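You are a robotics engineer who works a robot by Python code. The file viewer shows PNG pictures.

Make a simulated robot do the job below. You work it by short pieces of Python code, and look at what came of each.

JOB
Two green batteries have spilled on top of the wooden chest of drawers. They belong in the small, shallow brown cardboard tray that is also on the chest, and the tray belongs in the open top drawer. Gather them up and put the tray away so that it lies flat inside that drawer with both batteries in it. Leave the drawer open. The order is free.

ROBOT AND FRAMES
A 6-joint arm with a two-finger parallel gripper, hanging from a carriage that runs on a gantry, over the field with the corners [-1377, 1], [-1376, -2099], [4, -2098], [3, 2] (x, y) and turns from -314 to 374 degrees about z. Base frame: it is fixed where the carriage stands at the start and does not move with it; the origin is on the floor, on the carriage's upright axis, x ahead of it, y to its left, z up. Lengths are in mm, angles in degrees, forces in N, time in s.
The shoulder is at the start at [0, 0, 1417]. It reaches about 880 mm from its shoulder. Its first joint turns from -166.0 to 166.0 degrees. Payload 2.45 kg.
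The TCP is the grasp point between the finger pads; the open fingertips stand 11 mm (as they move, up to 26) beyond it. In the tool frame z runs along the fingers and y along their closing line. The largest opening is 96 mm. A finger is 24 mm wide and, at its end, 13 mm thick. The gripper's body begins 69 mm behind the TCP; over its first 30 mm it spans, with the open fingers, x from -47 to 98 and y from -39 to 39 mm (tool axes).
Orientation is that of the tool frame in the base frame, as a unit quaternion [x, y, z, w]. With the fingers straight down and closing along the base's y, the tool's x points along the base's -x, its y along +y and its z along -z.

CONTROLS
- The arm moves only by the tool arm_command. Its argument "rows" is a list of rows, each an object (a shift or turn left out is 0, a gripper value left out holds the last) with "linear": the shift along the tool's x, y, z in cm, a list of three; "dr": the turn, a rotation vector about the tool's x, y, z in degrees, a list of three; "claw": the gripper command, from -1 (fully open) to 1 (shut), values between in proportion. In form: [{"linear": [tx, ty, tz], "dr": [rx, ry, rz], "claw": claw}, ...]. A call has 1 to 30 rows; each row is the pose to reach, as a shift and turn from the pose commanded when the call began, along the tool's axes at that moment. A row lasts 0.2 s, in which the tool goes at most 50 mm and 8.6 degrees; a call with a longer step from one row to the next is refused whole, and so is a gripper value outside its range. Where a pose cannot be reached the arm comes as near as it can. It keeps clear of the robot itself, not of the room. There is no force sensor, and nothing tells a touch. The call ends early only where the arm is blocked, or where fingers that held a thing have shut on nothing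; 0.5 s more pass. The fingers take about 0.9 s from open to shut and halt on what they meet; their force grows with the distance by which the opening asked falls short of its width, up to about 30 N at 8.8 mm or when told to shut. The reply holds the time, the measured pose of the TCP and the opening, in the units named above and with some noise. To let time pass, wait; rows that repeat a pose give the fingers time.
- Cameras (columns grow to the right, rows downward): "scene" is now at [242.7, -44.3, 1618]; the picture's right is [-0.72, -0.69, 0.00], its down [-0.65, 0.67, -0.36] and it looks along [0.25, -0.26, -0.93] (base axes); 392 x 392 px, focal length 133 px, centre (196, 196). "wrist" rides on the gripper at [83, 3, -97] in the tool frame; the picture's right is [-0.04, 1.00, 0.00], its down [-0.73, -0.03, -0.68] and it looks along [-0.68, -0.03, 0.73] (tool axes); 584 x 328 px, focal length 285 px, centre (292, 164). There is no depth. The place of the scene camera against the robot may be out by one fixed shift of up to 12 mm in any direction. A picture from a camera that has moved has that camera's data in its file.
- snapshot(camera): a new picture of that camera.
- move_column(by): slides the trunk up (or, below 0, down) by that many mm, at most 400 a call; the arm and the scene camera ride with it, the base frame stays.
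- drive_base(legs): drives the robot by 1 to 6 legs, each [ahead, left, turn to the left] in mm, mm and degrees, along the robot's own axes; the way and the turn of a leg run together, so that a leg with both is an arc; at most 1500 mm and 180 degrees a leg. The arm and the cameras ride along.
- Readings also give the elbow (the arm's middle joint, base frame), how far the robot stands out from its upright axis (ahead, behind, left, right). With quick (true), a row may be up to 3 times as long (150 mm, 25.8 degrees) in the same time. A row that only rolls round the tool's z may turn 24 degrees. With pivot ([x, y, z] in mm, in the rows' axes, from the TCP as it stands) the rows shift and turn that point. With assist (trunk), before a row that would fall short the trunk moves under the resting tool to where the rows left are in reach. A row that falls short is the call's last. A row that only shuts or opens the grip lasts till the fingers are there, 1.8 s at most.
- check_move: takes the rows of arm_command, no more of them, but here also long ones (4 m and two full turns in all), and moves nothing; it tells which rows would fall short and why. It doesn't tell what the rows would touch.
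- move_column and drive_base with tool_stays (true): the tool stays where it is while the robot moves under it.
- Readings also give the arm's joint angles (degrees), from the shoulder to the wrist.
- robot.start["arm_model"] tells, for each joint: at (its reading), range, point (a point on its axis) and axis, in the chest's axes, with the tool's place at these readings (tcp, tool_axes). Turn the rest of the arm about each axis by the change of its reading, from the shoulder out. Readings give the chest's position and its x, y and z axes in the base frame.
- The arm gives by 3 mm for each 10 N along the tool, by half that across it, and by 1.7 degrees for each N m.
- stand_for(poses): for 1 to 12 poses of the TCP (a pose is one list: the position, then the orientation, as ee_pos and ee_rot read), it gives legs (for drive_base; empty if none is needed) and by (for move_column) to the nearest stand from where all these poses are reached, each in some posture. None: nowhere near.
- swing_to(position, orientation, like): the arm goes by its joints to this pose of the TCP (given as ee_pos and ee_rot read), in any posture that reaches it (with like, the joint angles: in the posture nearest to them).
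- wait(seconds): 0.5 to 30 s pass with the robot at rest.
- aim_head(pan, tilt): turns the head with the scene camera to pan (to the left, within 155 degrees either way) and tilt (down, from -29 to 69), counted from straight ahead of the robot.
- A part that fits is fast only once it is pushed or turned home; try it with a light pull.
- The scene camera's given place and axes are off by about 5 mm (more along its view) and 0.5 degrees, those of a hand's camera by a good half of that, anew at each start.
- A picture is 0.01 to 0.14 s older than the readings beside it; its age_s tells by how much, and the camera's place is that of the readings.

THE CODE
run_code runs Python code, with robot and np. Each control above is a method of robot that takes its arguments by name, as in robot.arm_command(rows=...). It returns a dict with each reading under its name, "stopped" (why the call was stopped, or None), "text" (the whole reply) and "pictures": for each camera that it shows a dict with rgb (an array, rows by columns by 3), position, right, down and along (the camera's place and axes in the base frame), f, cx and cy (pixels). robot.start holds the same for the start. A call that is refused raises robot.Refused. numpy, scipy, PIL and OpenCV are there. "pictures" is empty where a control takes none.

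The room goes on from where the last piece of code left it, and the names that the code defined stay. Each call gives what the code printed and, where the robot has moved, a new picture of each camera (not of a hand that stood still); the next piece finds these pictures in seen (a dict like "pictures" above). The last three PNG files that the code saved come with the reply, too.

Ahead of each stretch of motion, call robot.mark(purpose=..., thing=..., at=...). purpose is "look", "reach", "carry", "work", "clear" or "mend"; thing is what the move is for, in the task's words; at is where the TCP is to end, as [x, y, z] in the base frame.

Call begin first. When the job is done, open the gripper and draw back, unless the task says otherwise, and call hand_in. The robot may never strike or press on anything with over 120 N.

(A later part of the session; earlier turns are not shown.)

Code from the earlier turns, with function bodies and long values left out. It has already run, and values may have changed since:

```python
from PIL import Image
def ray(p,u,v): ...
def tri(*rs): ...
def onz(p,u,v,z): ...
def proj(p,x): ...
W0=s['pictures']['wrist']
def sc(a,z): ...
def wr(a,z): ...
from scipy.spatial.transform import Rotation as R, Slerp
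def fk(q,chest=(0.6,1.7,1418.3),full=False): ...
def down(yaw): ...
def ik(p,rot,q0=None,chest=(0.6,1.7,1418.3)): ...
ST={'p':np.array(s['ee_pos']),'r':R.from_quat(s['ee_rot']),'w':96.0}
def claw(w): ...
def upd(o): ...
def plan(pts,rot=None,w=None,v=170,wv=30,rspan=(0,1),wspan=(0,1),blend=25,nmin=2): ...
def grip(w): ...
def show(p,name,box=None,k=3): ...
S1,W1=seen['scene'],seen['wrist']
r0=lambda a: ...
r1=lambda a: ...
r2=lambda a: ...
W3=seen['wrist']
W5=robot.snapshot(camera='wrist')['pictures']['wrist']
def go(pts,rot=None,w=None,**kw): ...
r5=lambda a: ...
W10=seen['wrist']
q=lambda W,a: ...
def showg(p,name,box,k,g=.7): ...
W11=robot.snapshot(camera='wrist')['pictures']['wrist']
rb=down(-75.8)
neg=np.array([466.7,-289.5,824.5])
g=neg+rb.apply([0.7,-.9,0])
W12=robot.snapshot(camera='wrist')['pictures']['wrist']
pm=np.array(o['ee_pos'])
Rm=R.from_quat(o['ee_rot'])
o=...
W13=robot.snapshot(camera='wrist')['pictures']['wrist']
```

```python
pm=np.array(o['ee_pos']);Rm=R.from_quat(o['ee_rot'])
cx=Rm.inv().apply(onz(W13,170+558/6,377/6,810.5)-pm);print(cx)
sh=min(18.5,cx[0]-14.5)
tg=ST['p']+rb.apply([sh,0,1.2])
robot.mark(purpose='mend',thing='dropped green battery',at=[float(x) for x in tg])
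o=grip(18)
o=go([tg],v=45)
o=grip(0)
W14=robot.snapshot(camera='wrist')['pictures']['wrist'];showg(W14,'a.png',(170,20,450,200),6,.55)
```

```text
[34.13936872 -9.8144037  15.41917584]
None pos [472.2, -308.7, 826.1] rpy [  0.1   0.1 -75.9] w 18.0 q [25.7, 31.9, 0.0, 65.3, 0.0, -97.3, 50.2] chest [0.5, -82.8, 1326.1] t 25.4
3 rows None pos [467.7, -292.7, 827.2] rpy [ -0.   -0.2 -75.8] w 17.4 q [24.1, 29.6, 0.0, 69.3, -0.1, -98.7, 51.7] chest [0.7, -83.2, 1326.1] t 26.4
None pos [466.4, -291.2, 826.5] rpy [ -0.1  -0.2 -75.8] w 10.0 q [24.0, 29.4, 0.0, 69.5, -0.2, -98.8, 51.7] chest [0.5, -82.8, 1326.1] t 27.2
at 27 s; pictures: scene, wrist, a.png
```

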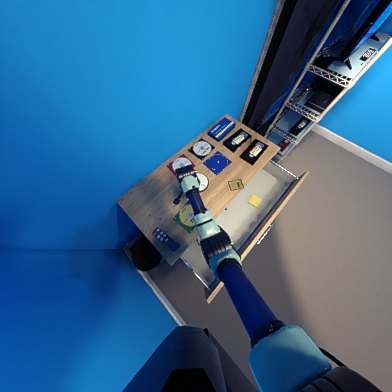

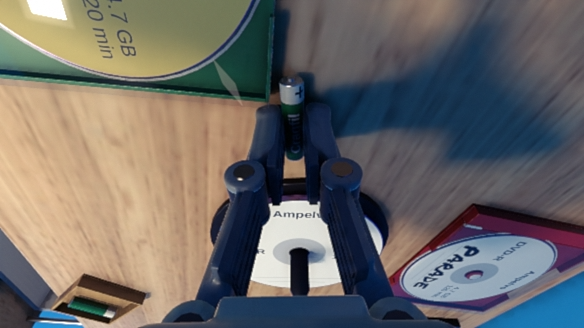

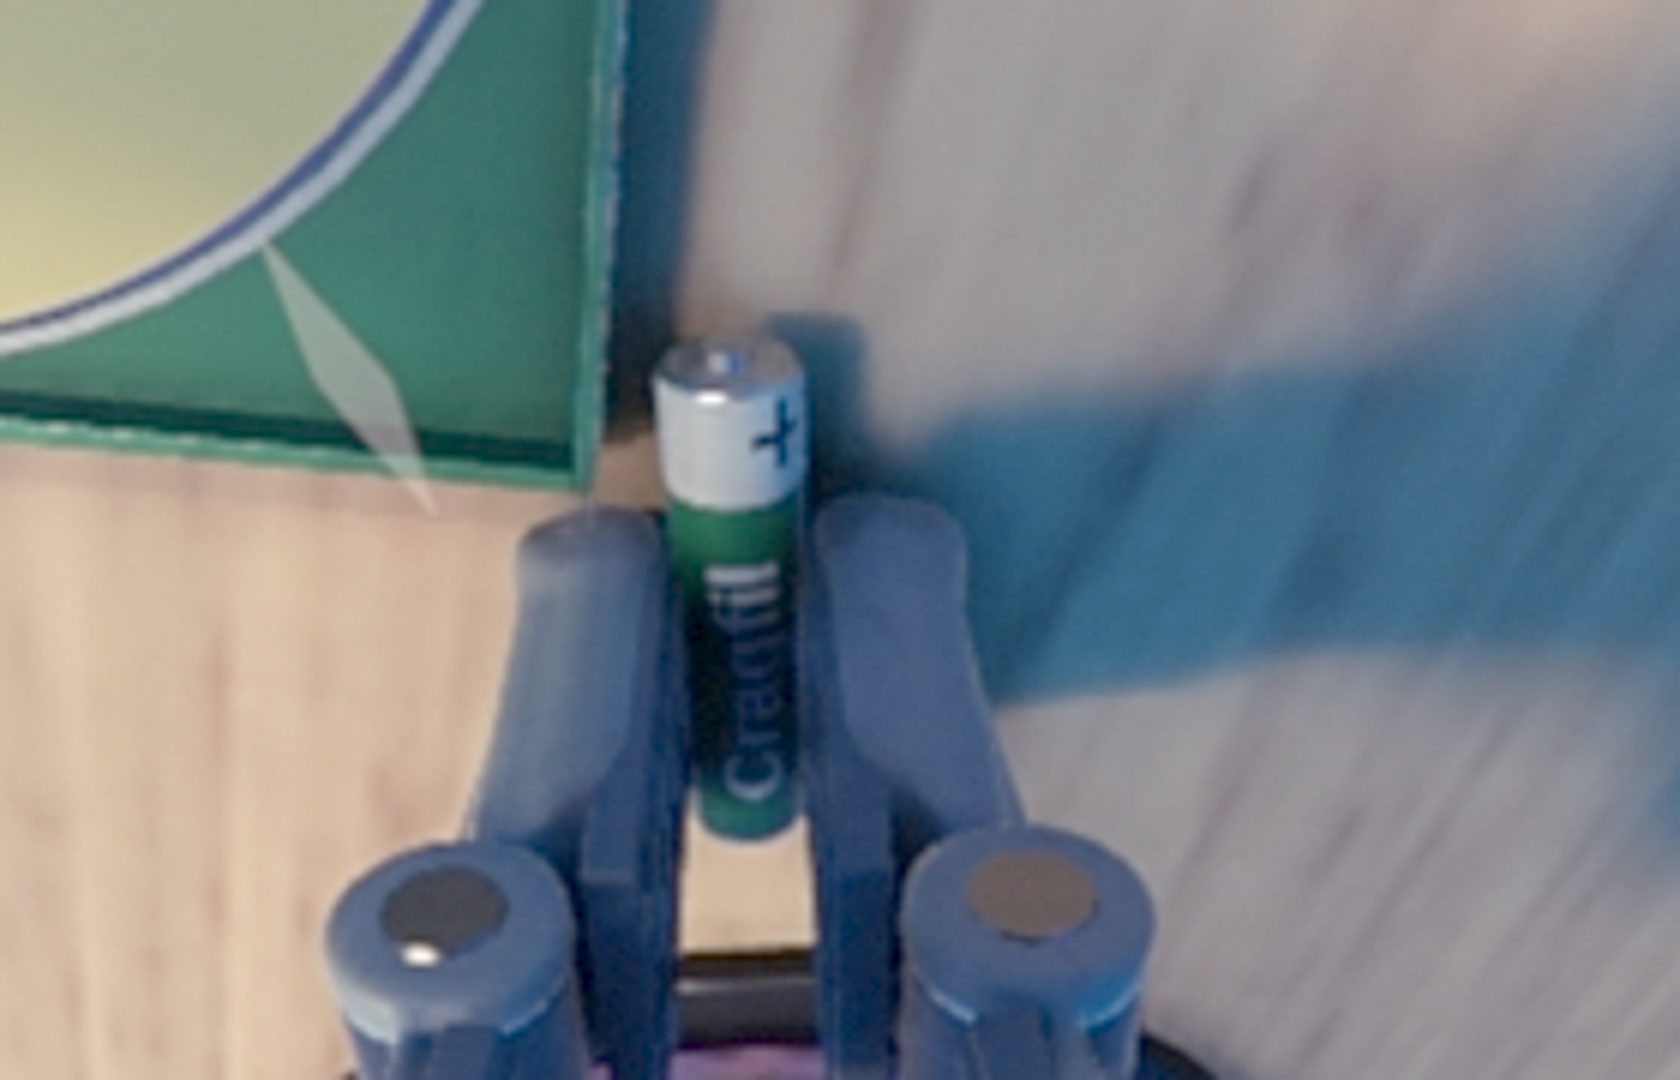

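```python
p=ST['p'];print(p);p2=np.array([330.0,-529.2])
robot.mark(purpose='carry',thing='far green battery',at=[*p2,829])
o=go([(p[0],p[1]-1,856),(375,-350,858),(*p2,858),(*p2,843)],down(-33.4),v=125,rspan=(.15,.85),blend=30)
W15=robot.snapshot(camera='wrist')['pictures']['wrist'];showg(W15,'a.png',(150,20,430,200),6)
```

```text
[ 468.45325057 -291.94460886  824.3       ]
18 rows None pos [328.3, -528.3, 842.2] rpy [  0.    0.3 -33.6] w 10.0 q [53.7, 38.6, 0.0, 56.6, 0.1, -95.4, -20.3] chest [0.5, -82.8, 1326.1] t 31.3
at 31 s; pictures: scene, wrist, a.png
```

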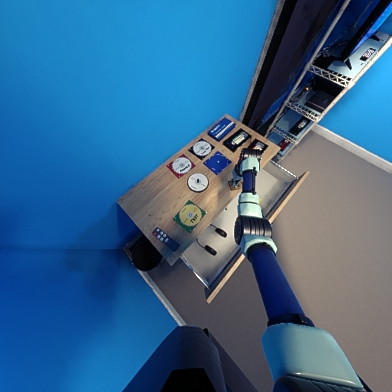

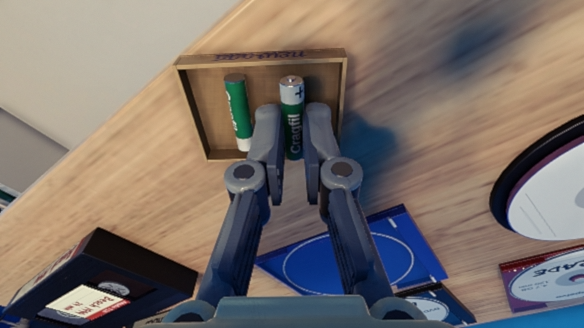

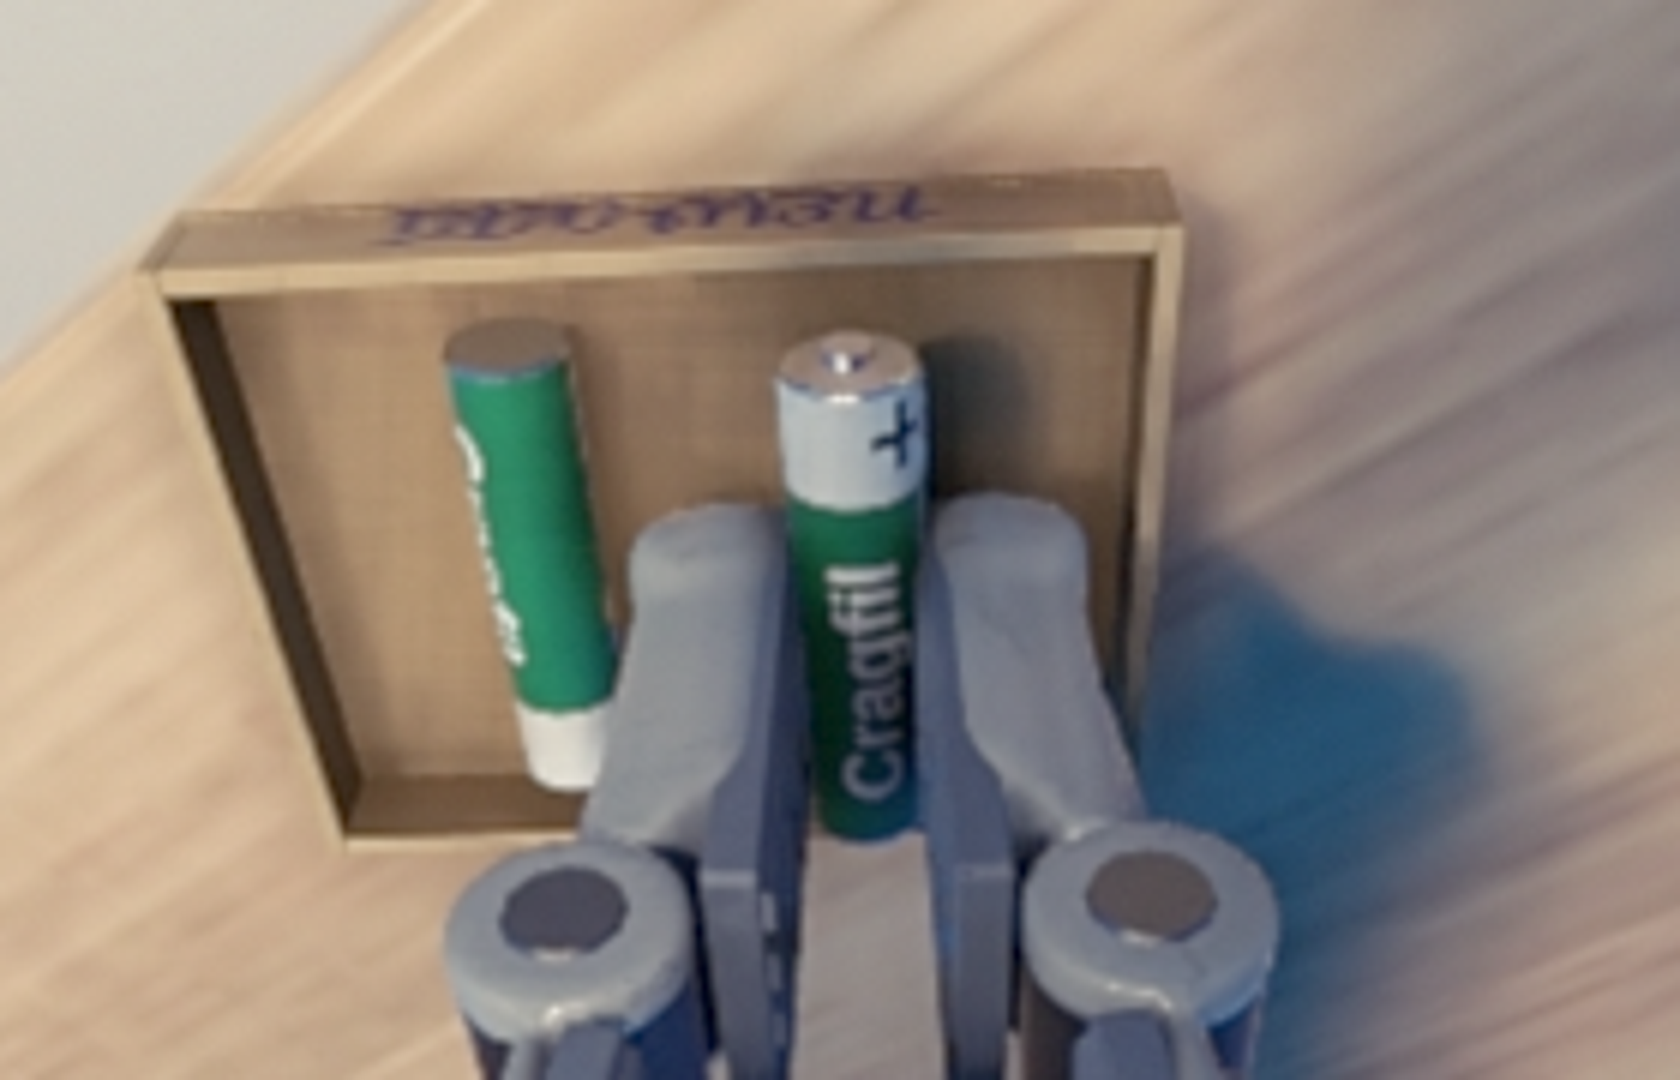

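```python
pm=np.array(o['ee_pos']);Rm=R.from_quat(o['ee_rot'])
X={}
for k,a,z in [('A',(137,268),811),('B',(1183,222),811),('D',(338,855),811),('Bin',(1154,254),811),('Din',(345,835),811),('b1',(572,350),808.5),('pos',(849,367),pm[2]-18),('neg',(868,818),pm[2]-18)]:
    x=onz(W15,150+a[0]/6,20+a[1]/6,z);X[k]=Rm.inv().apply(x-pm);print(k,x,X[k].round(1))
dy=(X['Bin'][1]+X['b1'][1])/2-0.9
dx=(X['Bin'][0]+X['Din'][0])/2-(X['pos'][0]+1+X['neg'][0])/2
print(dx,dy);assert abs(dx)<6 and abs(dy)<5
ST['p']=pm.copy()
tgt=pm+Rm.apply([dx,dy,0]);tgt[2]=828.5
o=go([tgt+[0,0,8],tgt],v=35)
robot.mark(purpose='clear',thing='far green battery',at=[tgt[0],tgt[1],855])
o=grip(17)
W16=robot.snapshot(camera='wrist')['pictures']['wrist'];showg(W16,'a.png',(150,20,430,200),6)
```

```text
A [ 273.7 -557.8  811. ] [ 29.  -54.8  31.3]
B [ 317.9 -490.4  811. ] [29.5 25.8 31.3]
D [ 325.2 -591.   811. ] [-32.3 -54.   31. ]
Bin [ 318.8 -493.4  811. ] [27.1 23.8 31.3]
Din [ 323.8 -588.4  811. ] [-29.7 -52.6  31. ]
b1 [ 299.1 -536.1  808.5] [ 19.9 -22.7  33.8]
pos [ 307.3 -514.1  824.2] [25.3  0.2 18.1]
neg [ 343.3 -538.   824.2] [-17.9   0.2  17.9]
-5.446109218261395 -0.3496205628518162
3 rows None pos [333.2, -531.7, 829.5] rpy [  0.    0.3 -33.6] w 10.0 q [53.5, 40.0, 0.0, 51.5, 0.0, -91.7, -20.1] chest [0.5, -82.6, 1326.1] t 32.3
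None pos [332.5, -532.4, 829.9] rpy [  0.    0.3 -33.6] w 16.9 q [53.6, 40.0, 0.0, 51.5, 0.0, -91.7, -20.2] chest [0.5, -82.7, 1326.1] t 32.8
at 33 s; pictures: scene, wrist, a.png
```

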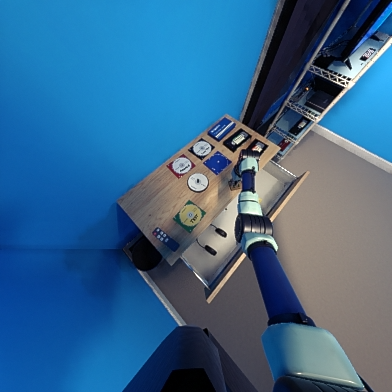

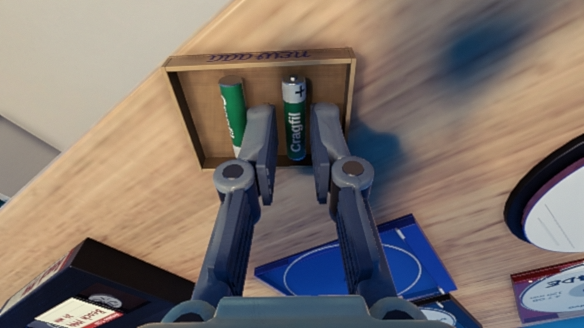

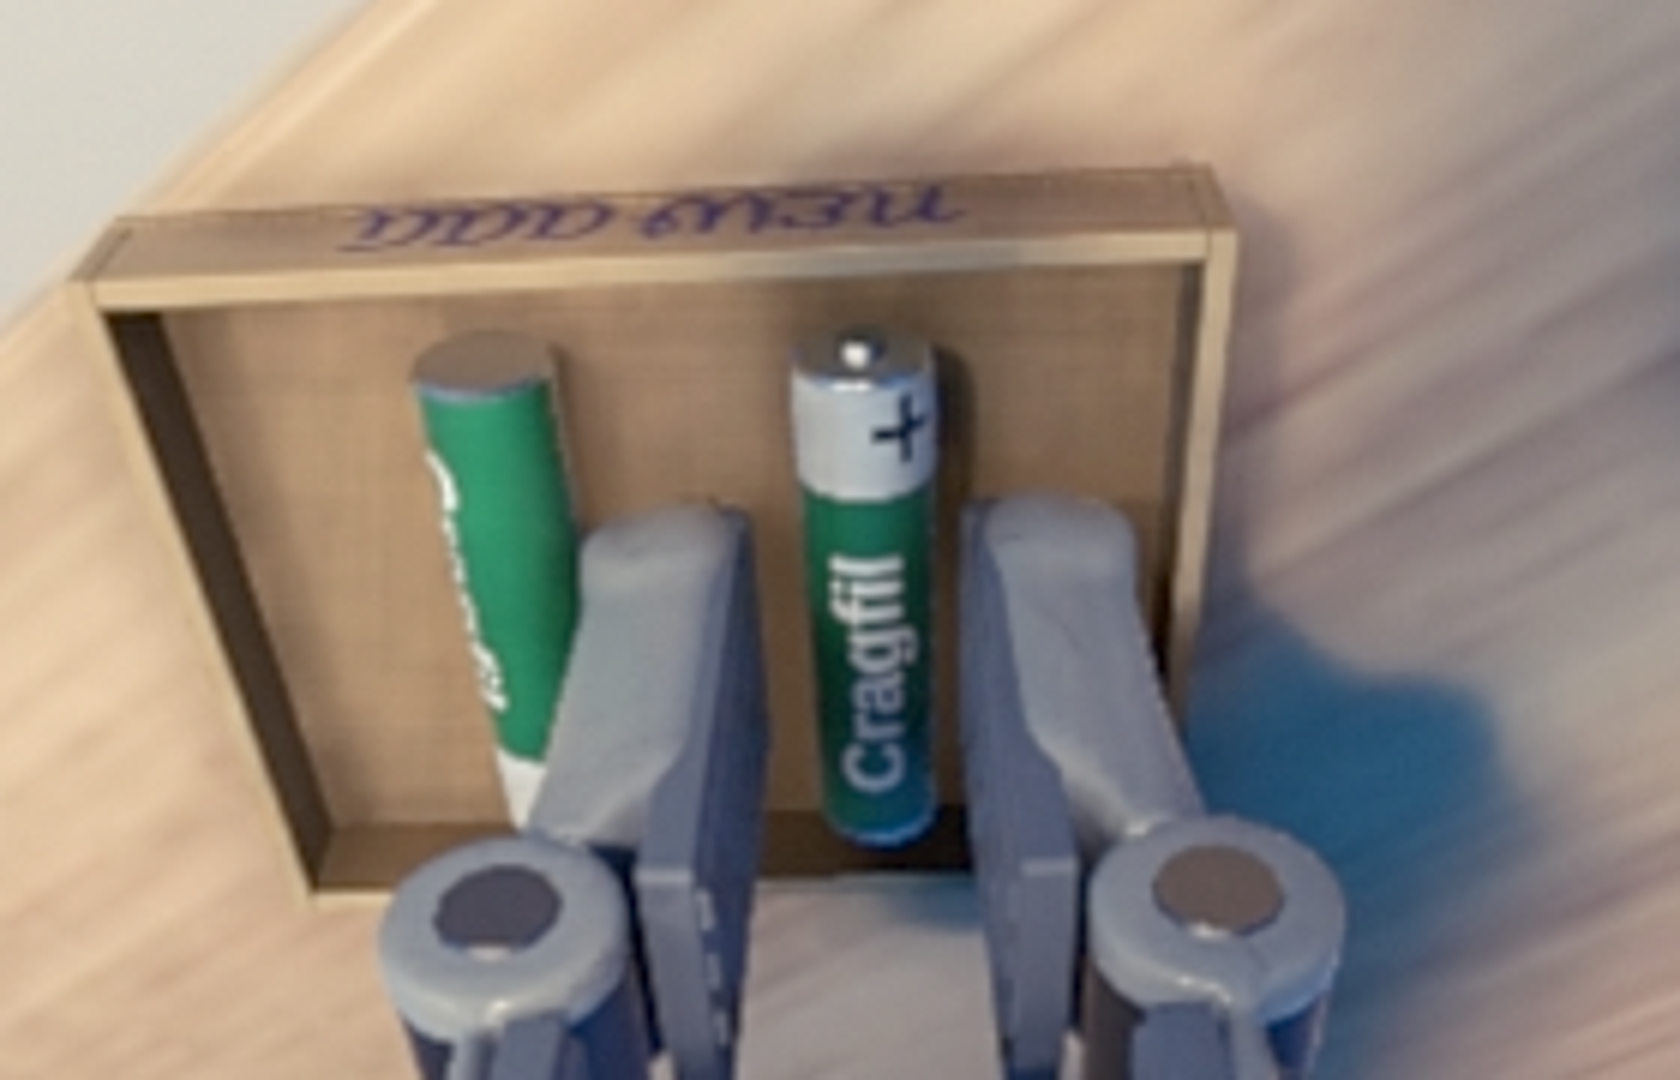

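```python
pm=np.array(o['ee_pos']);Rm=R.from_quat(o['ee_rot'])
B=onz(W16,150+1240/6,20+226/6,811.5);D=onz(W16,150+305/6,20+912/6,811.5);c=(B+D)/2;print(c)
robot.mark(purpose='reach',thing='cardboard tray',at=[c[0],c[1],818])
p=ST['p']
o=go([(p[0],p[1],853),(c[0],c[1],850)],w=96,v=42,wspan=(.5,.75),blend=8)
W17=robot.snapshot(camera='wrist')['pictures']['wrist'];showg(W17,'a.png',(130,20,450,200),5)
```

```text
[ 321.6  -541.95  811.5 ]
6 rows None pos [322.0, -540.6, 851.7] rpy [  0.    0.  -33.6] w 95.5 q [55.0, 40.0, 0.0, 55.7, 0.1, -95.7, -21.6] chest [0.5, -82.7, 1326.1] t 34.4
at 34 s; pictures: scene, wrist, a.png
```

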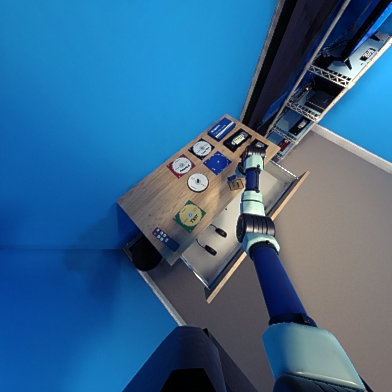

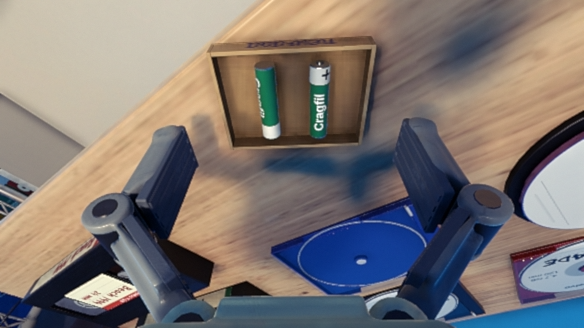

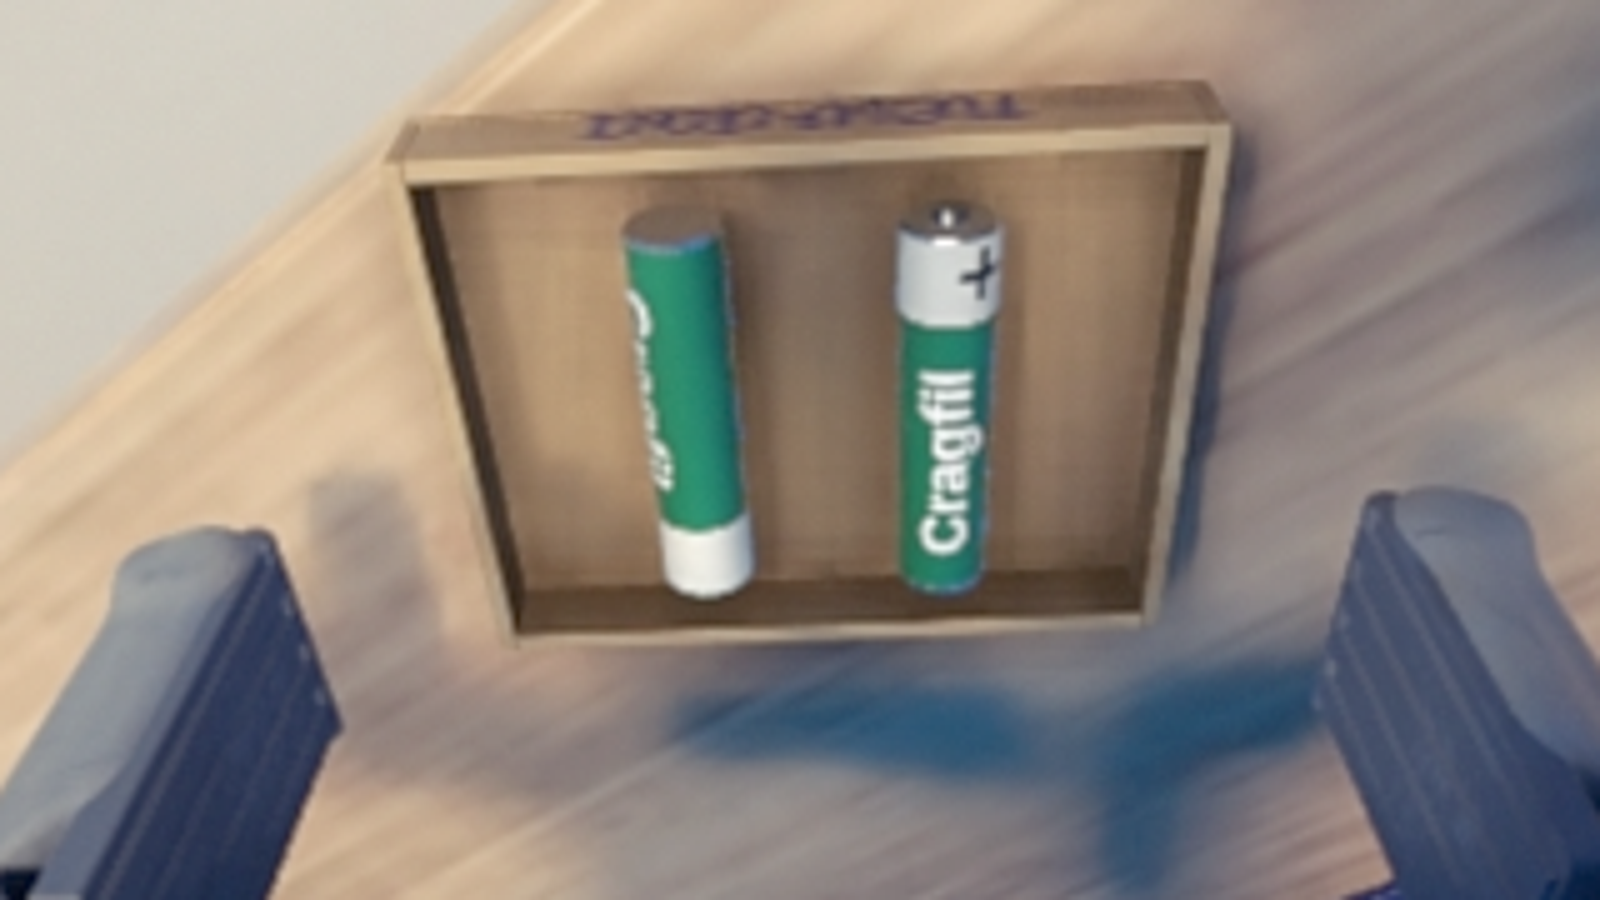

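```python
pm=np.array(o['ee_pos']);Rm=R.from_quat(o['ee_rot'])
C4=np.array([onz(W17,130+a[0]/5,20+a[1]/5,811.5) for a in[(383,162),(1233,122),(1158,626),(505,648)]])
print(Rm.inv().apply(C4-pm).round(1));c=C4.mean(0);print(c)
ST['p']=pm.copy()
o=go([(c[0],c[1],818)],v=65)
W18=robot.snapshot(camera='wrist')['pictures']['wrist'];showg(W18,'a.png',(130,20,450,220),5)
showg(W0,'b.png',(140,50,340,180),8)
im=[np.array(Image.fromarray(W['rgb']).crop(b).resize((800,640),Image.BICUBIC)) for W,b in[(W1,(235,140,335,220)),(W3,(190,0,290,80)),(W10,(0,55,100,135)),(W5,(250,0,350,80))]]
Image.fromarray(np.vstack([np.hstack(im[:2]),np.hstack(im[2:])])).save('c.png')
```

```text
[[ 30.2 -41.8  40.2]
 [ 30.8  38.8  40.2]
 [-30.   39.5  40.2]
 [-30.2 -41.1  40.2]]
[ 321.175 -541.45   811.5  ]
4 rows None pos [322.2, -543.6, 819.0] rpy [  0.    0.  -33.6] w 95.5 q [55.2, 41.1, 0.0, 47.4, 0.1, -88.6, -21.7] chest [0.5, -82.8, 1326.1] t 35.5
at 35 s; pictures: scene, wrist, a.png, b.png, c.png
```

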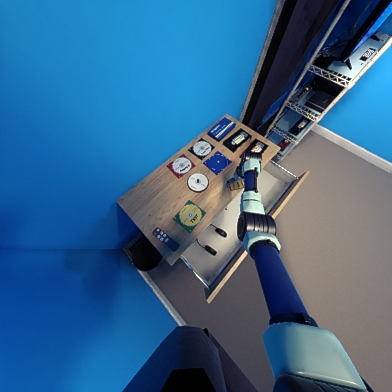

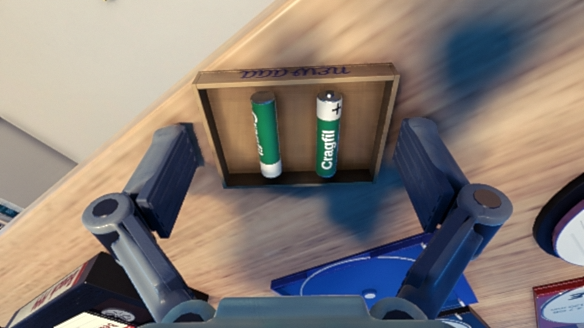

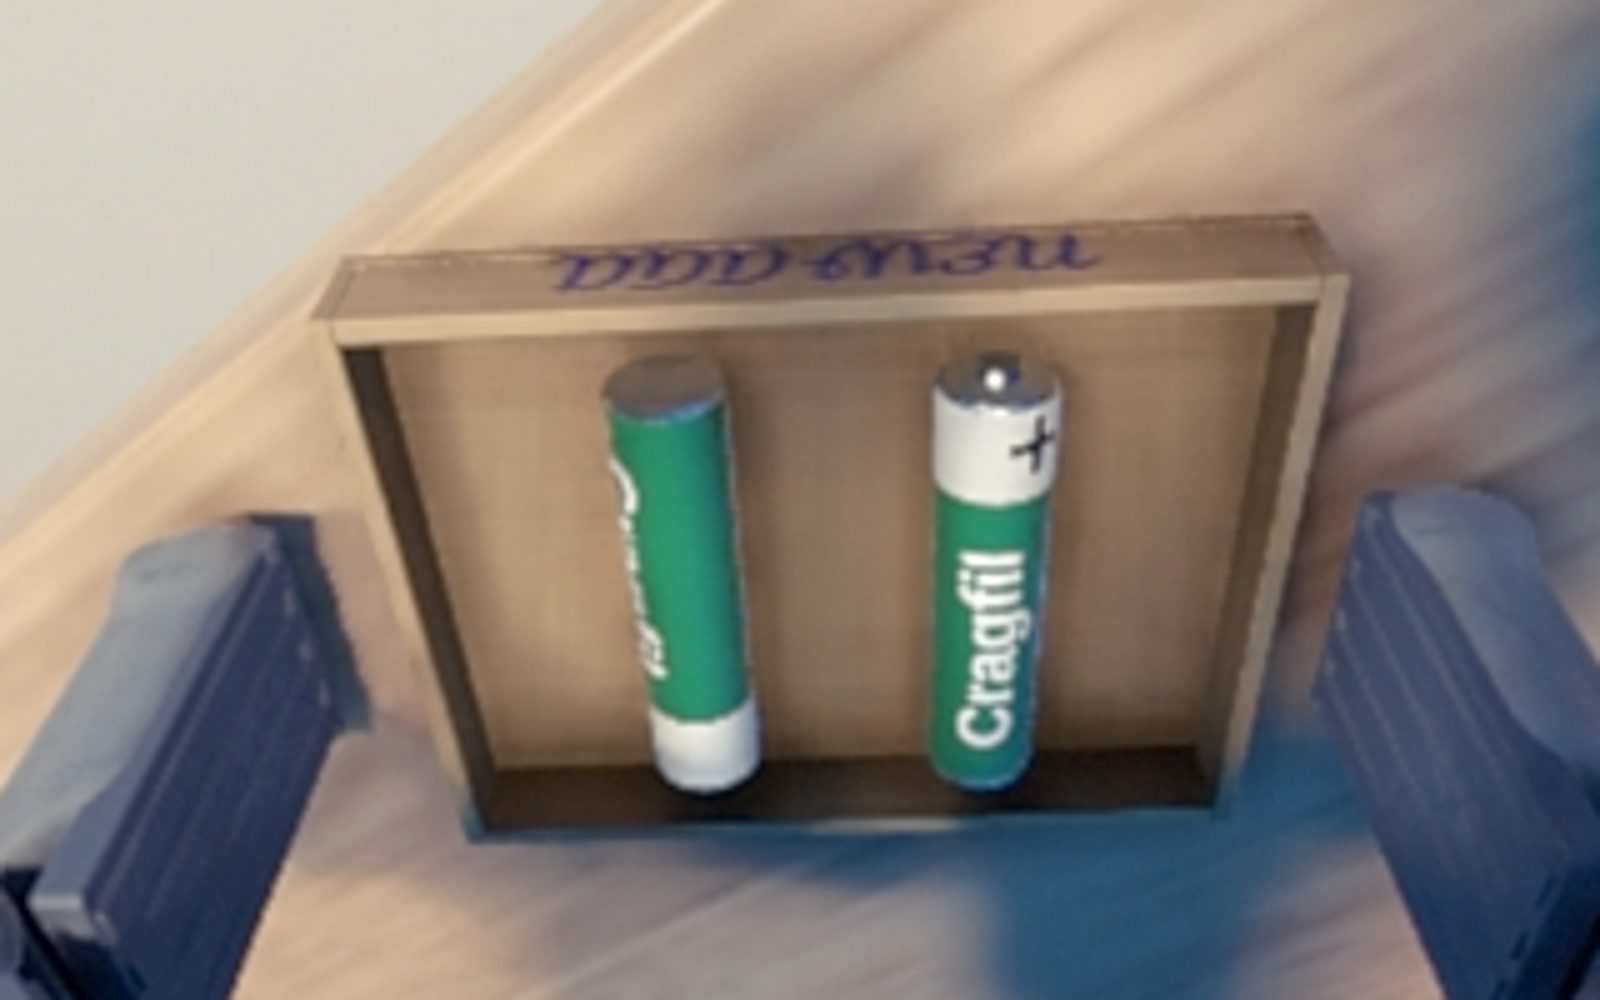

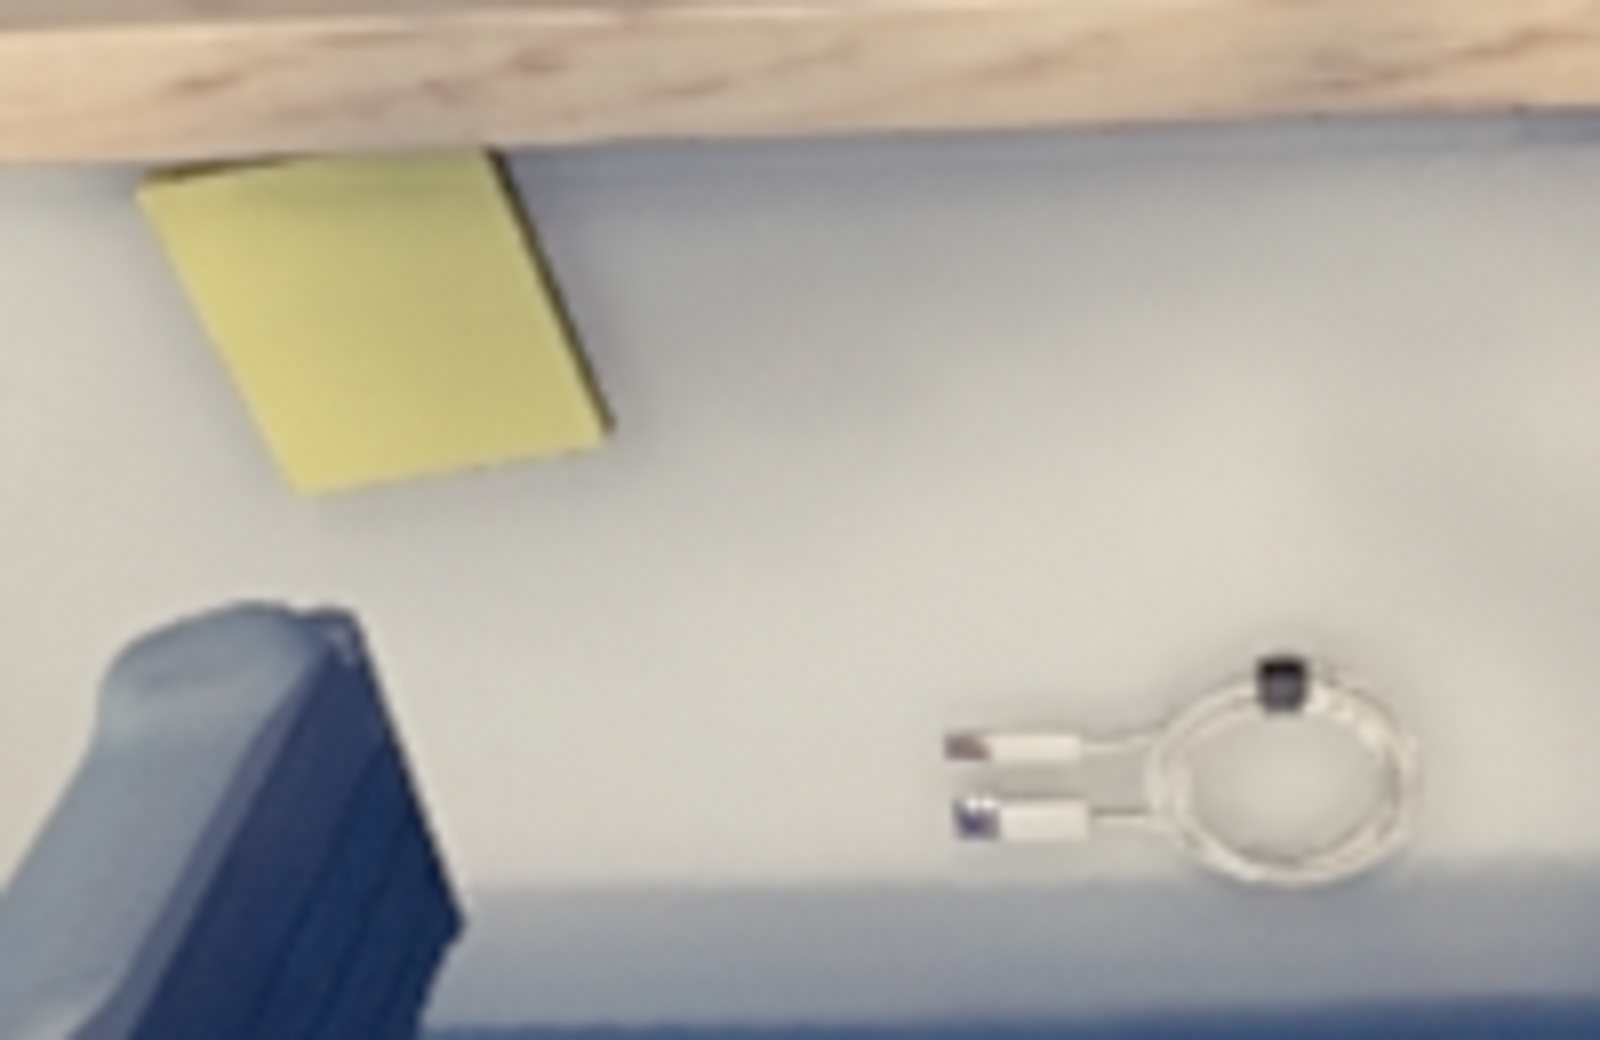

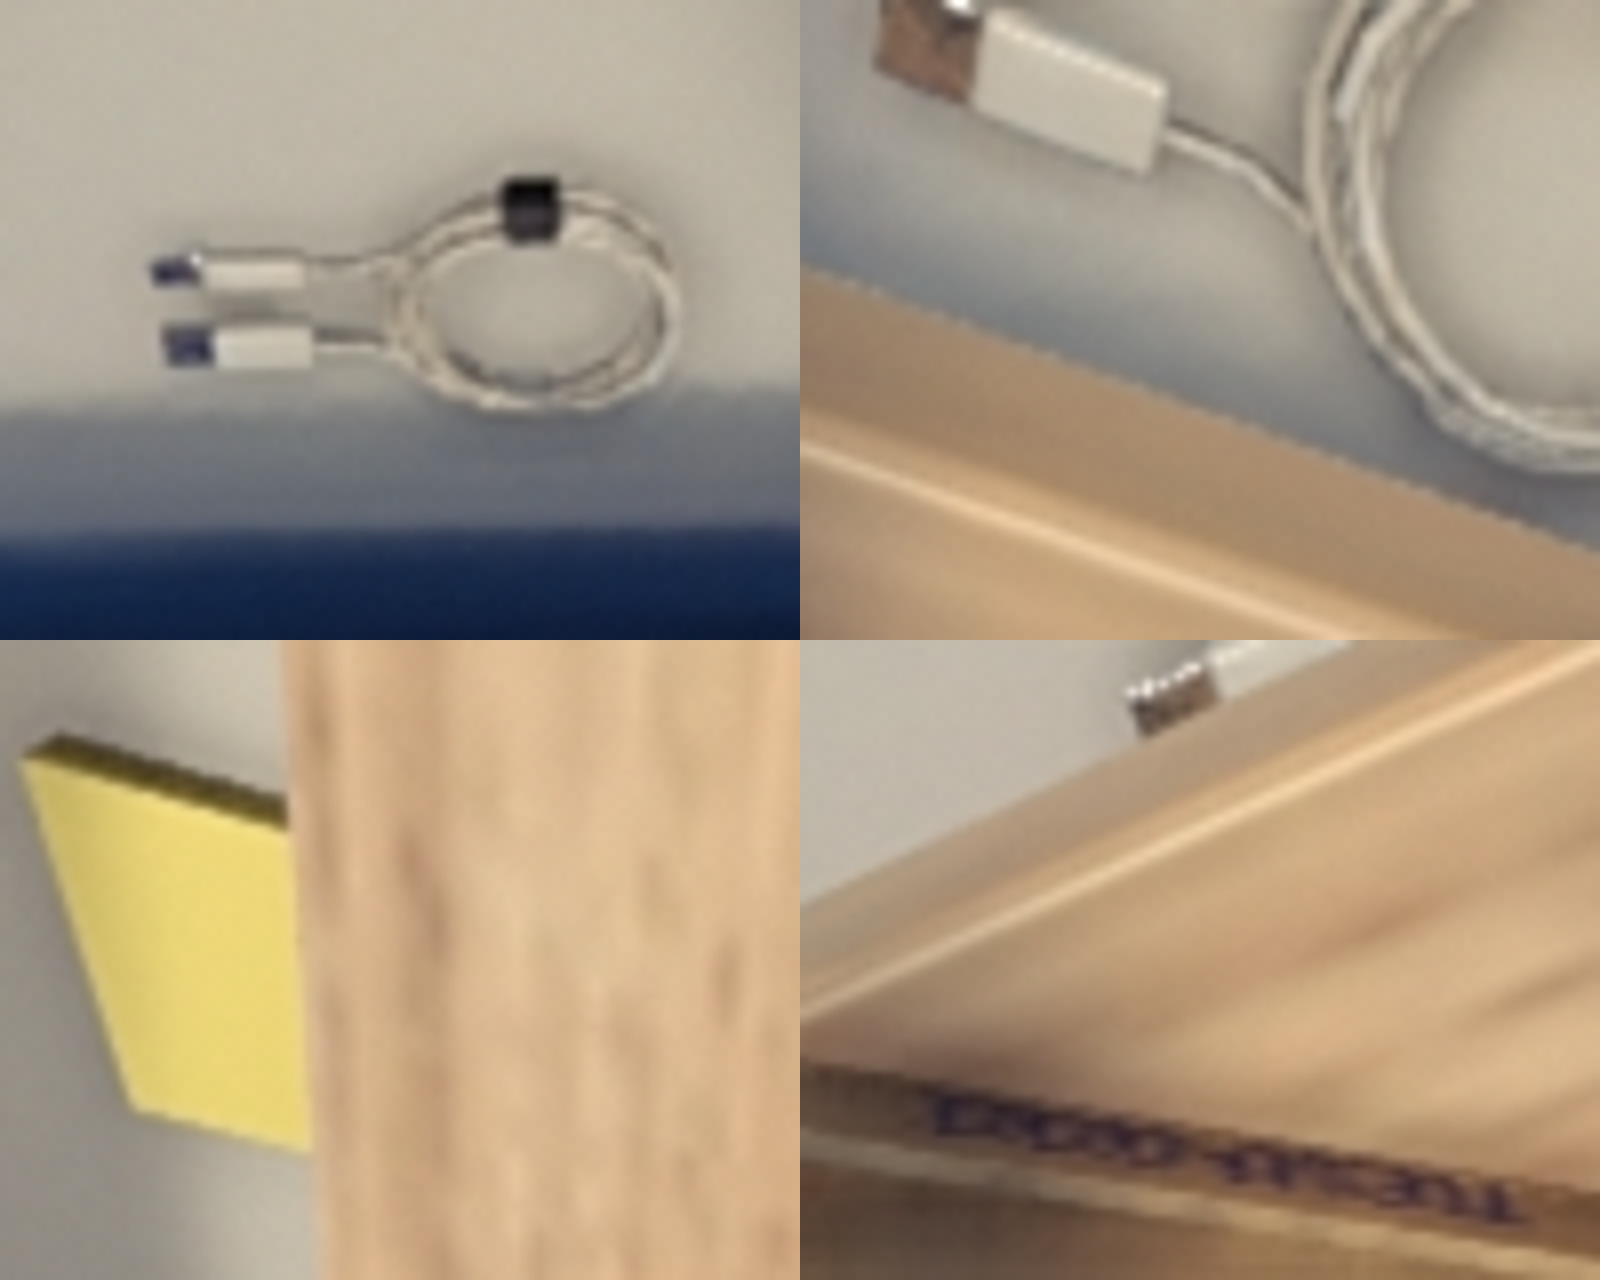

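```python
pm=np.array(o['ee_pos']);Rm=R.from_quat(o['ee_rot'])
C4=np.array([onz(W18,130+a[0]/5,20+a[1]/5,811.5) for a in[(308,320),(1352,271),(1228,818),(468,843)]])
print(Rm.inv().apply(C4-pm).round(1))
print('A',tri(r0((299,235)),r1((203,590)),ray(W18,130+308/5,20+320/5)),'B',tri(r0((718,374)),r1((699,712)),ray(W18,130+1352/5,20+271/5)))
b0=lambda a:ray(W0,140+a[0]/8,50+a[1]/8)
print('usb',tri(b0((1000,838)),ray(W1,235+216/8,140+367/8),ray(W3,190+168/8,110/8),r2((1066,62))))
print('usb2',tri(b0((1089,838)),ray(W1,235+314/8,140+367/8),ray(W3,190+350/8,175/8),r2((1186,100))))
print('pad',tri(b0((137,187)),ray(W10,133/8,55+(1110-640)/8)))
for z in (605,610,615):print(z,onz(W10,20/8,55+(758-640)/8,z),onz(W10,62/8,55+(733-640)/8,z-9),onz(W10,133/8,55+470/8,z),onz(W0,140+137/8,50+187/8,z),onz(W0,140+297/8,50+497/8,z),onz(W0,140+603/8,50+442/8,z))
print('tie',onz(W0,140+1283/8,50+657/8,603))
# drawer front top inner edge: W0 and W1 at picture column 292
for z in (765,770,775,780,785): print(z,onz(W0,292,65.5,z),onz(W1,292,112,z))
show(seen['scene'],'a.png',(180,150,320,310),8)
```

```text
[[ 29.6 -39.    7.5]
 [ 30.3  42.9   7.5]
 [-31.3  43.    7.5]
 [-31.7 -38.7   7.5]]
A (array([ 275.7, -557.4,  811.1]), [1.1, 1.0, 2.1]) B (array([ 322.4, -490.5,  808.7]), [0.3, 0.4, 0.4])
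usb (array([ 321.3, -527.7,  606.9]), [0.7, 0.5, 0.5, 0.7])
usb2 (array([ 320.1, -504.1,  609.1]), [0.7, 0.6, 0.5, 0.6])
pad (array([ 132.5, -691.3,  611.4]), [1.9, 1.9])
605 [ 117.6 -624.2  605. ] [ 118.4 -623.2  596. ] [ 128.3 -700.9  605. ] [ 134.2 -692.6  605. ] [ 211.4 -682.7  605. ] [ 199.6 -607.5  605. ]
610 [ 121.1 -619.6  610. ] [ 121.8 -618.8  601. ] [ 131.6 -695.3  610. ] [ 132. -690.  610.] [ 208.3 -680.2  610. ] [ 196.6 -605.8  610. ]
615 [ 124.6 -615.1  615. ] [ 125.2 -614.3  606. ] [ 135.  -689.8  615. ] [ 129.7 -687.4  615. ] [ 205.2 -677.8  615. ] [ 193.7 -604.2  615. ]
tie [ 268.5 -452.   603. ]
765 [  59.6 -460.   765. ] [  60.1 -460.2  765. ]
770 [  57.4 -459.9  770. ] [  56.9 -460.1  770. ]
775 [  55.2 -459.8  775. ] [  53.7 -459.9  775. ]
780 [  53.  -459.7  780. ] [  50.6 -459.8  780. ]
785 [  50.8 -459.6  785. ] [  47.4 -459.7  785. ]
at 35 s; pictures: a.png
```

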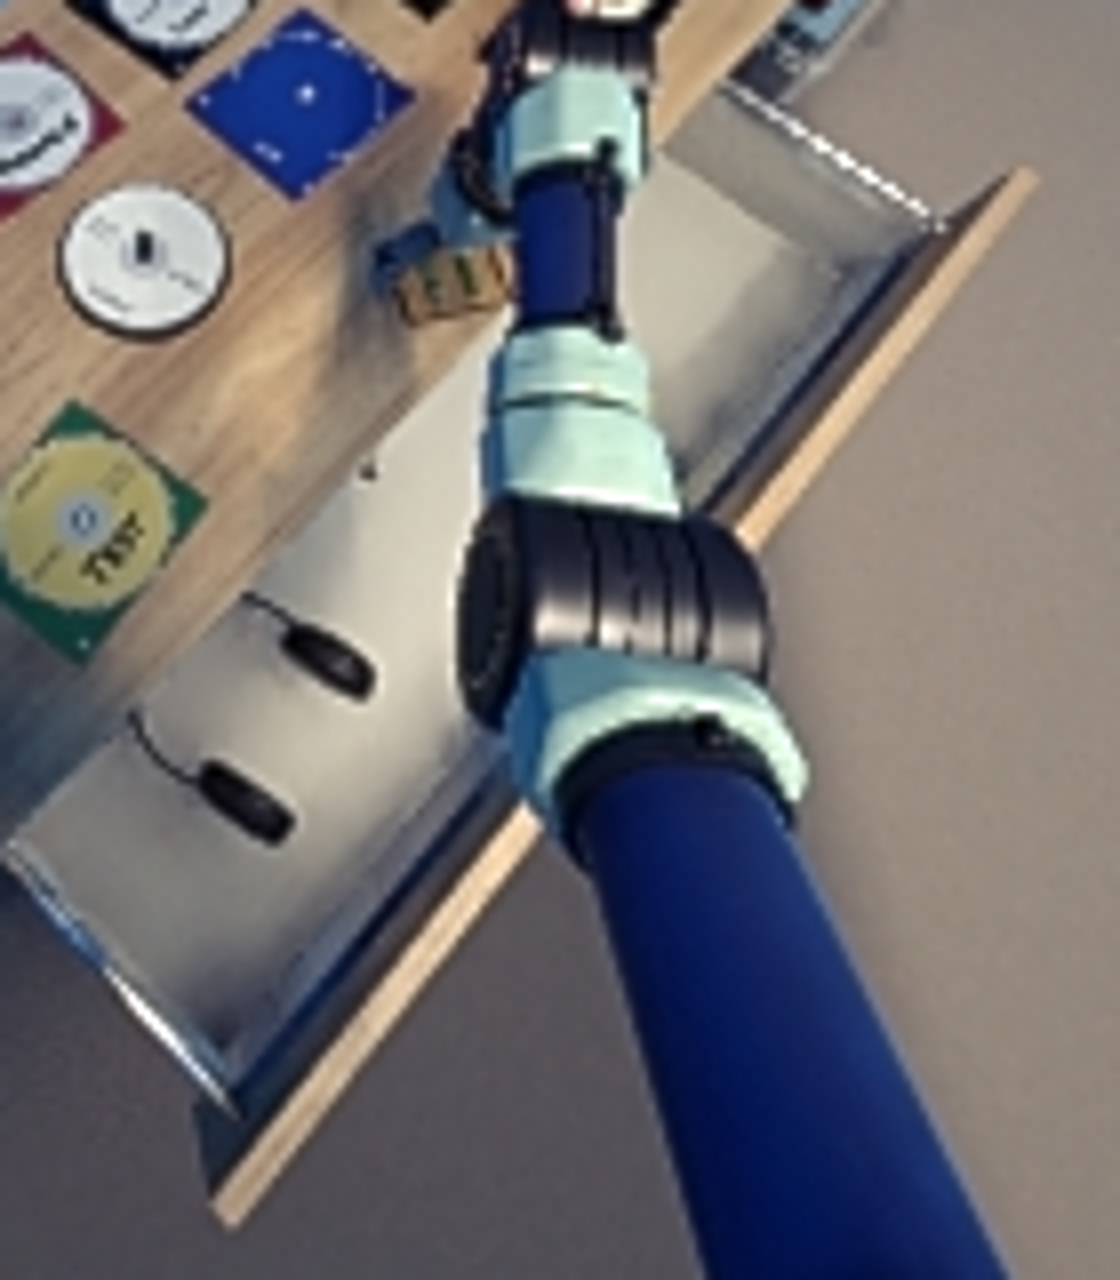

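```python
o=grip(72)
W19=robot.snapshot(camera='wrist')['pictures']['wrist'];showg(W19,'a.png',(130,20,450,220),5)
p=ST['p']
print(robot.check_move(rows=plan([(p[0],p[1],845),(172,-480,845),(172,-480,614)],down(-90),v=100,rspan=(.08,.5))[0])['text'])
print(ik(np.array([172,-480,616]),down(-90),chest=o['chest position']))
```

```text
None pos [320.4, -543.6, 818.4] rpy [  0.    0.  -33.6] w 80.2 q [55.2, 40.8, 0.0, 48.0, 0.1, -88.9, -21.7] chest [0.5, -82.7, 1326.1] t 36.2
every row is in reach
(array([ 66.6,  26.7,   0. ,  32.1,   0. , -58.8,  23.4]), 0.0)
at 36 s; pictures: scene, wrist, a.png
```

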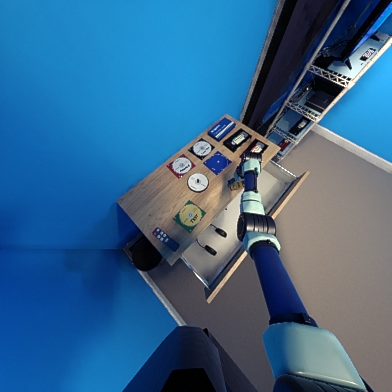

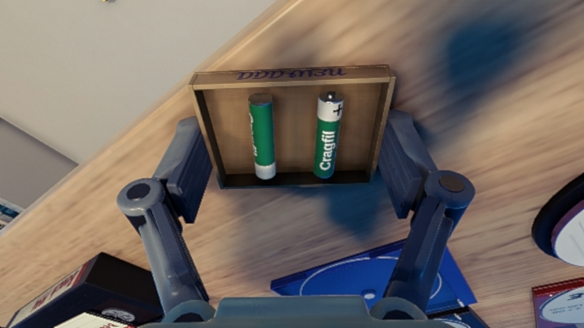

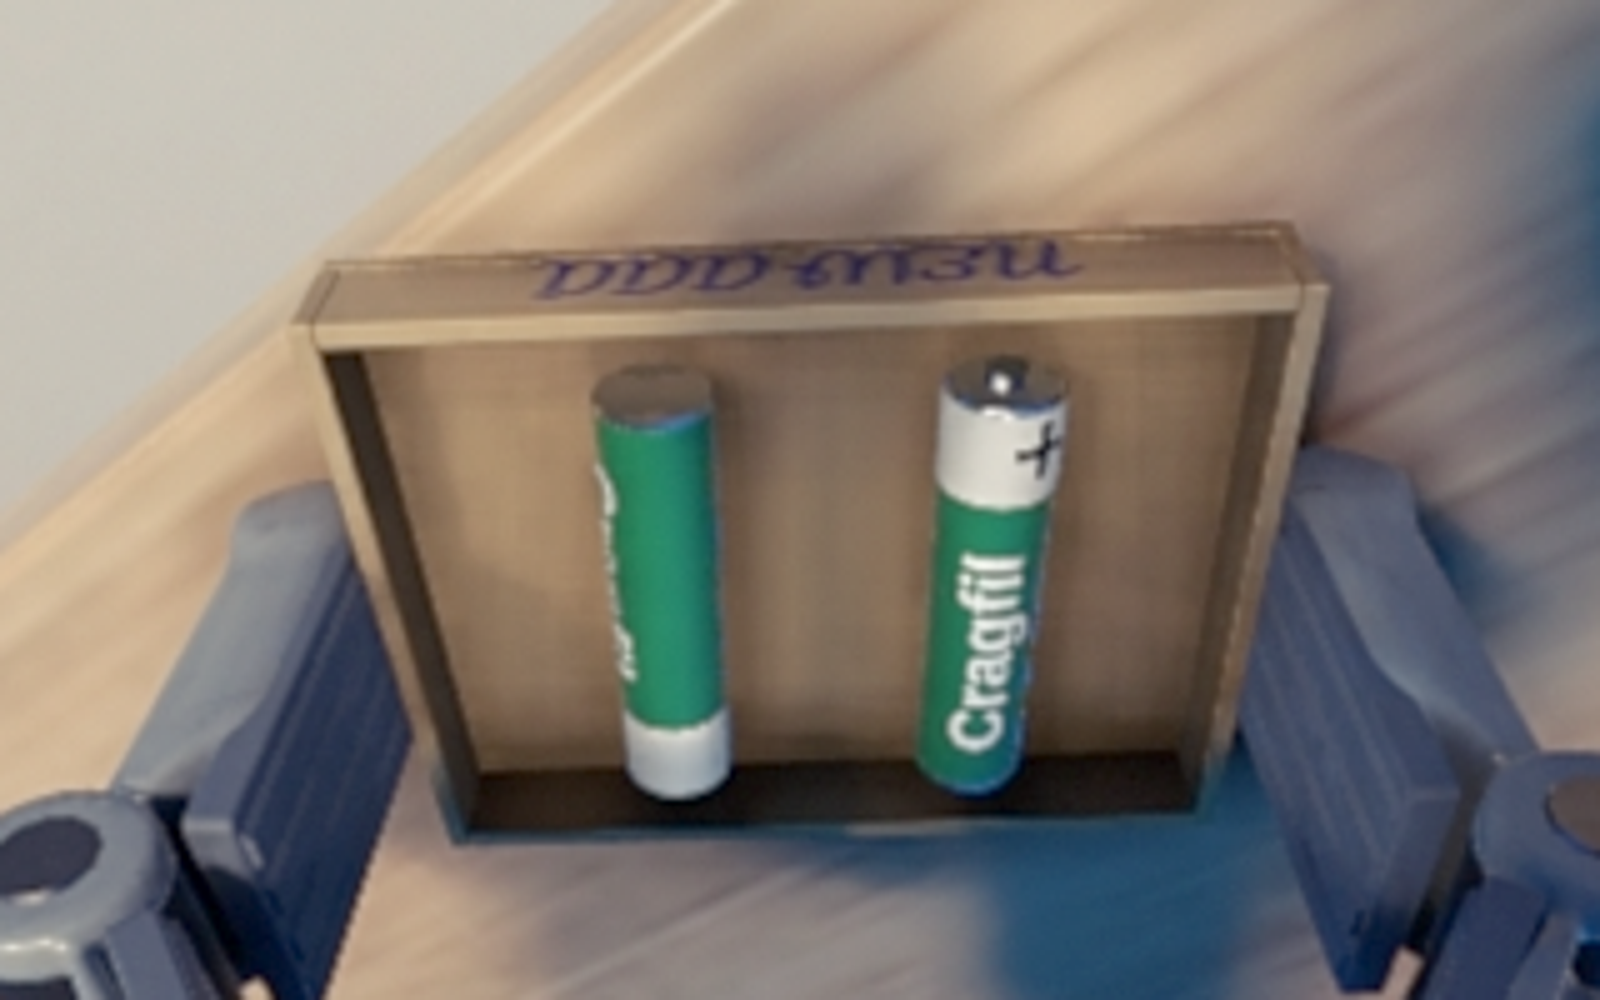

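```python
robot.mark(purpose='carry',thing='cardboard tray with both batteries',at=[170,-480,619])
p=ST['p']
o=go([(p[0],p[1],845),(170,-480,845),(170,-480,770)],down(-90),v=95,rspan=(.15,.75),blend=30)
W20=robot.snapshot(camera='wrist')['pictures']['wrist'];showg(W20,'a.png',(0,0,584,328),3)
S20=robot.snapshot(camera='scene')['pictures']['scene'];show(S20,'b.png',(180,150,320,310),8)
```

```text
18 rows None pos [169.8, -480.7, 769.4] rpy [ -0.2  -0.1 -90. ] w 80.2 q [66.8, 15.1, 0.0, 81.0, -0.3, -96.1, 23.3] chest [0.5, -82.7, 1326.1] t 40.3
at 40 s; pictures: scene, wrist, a.png, b.png
```

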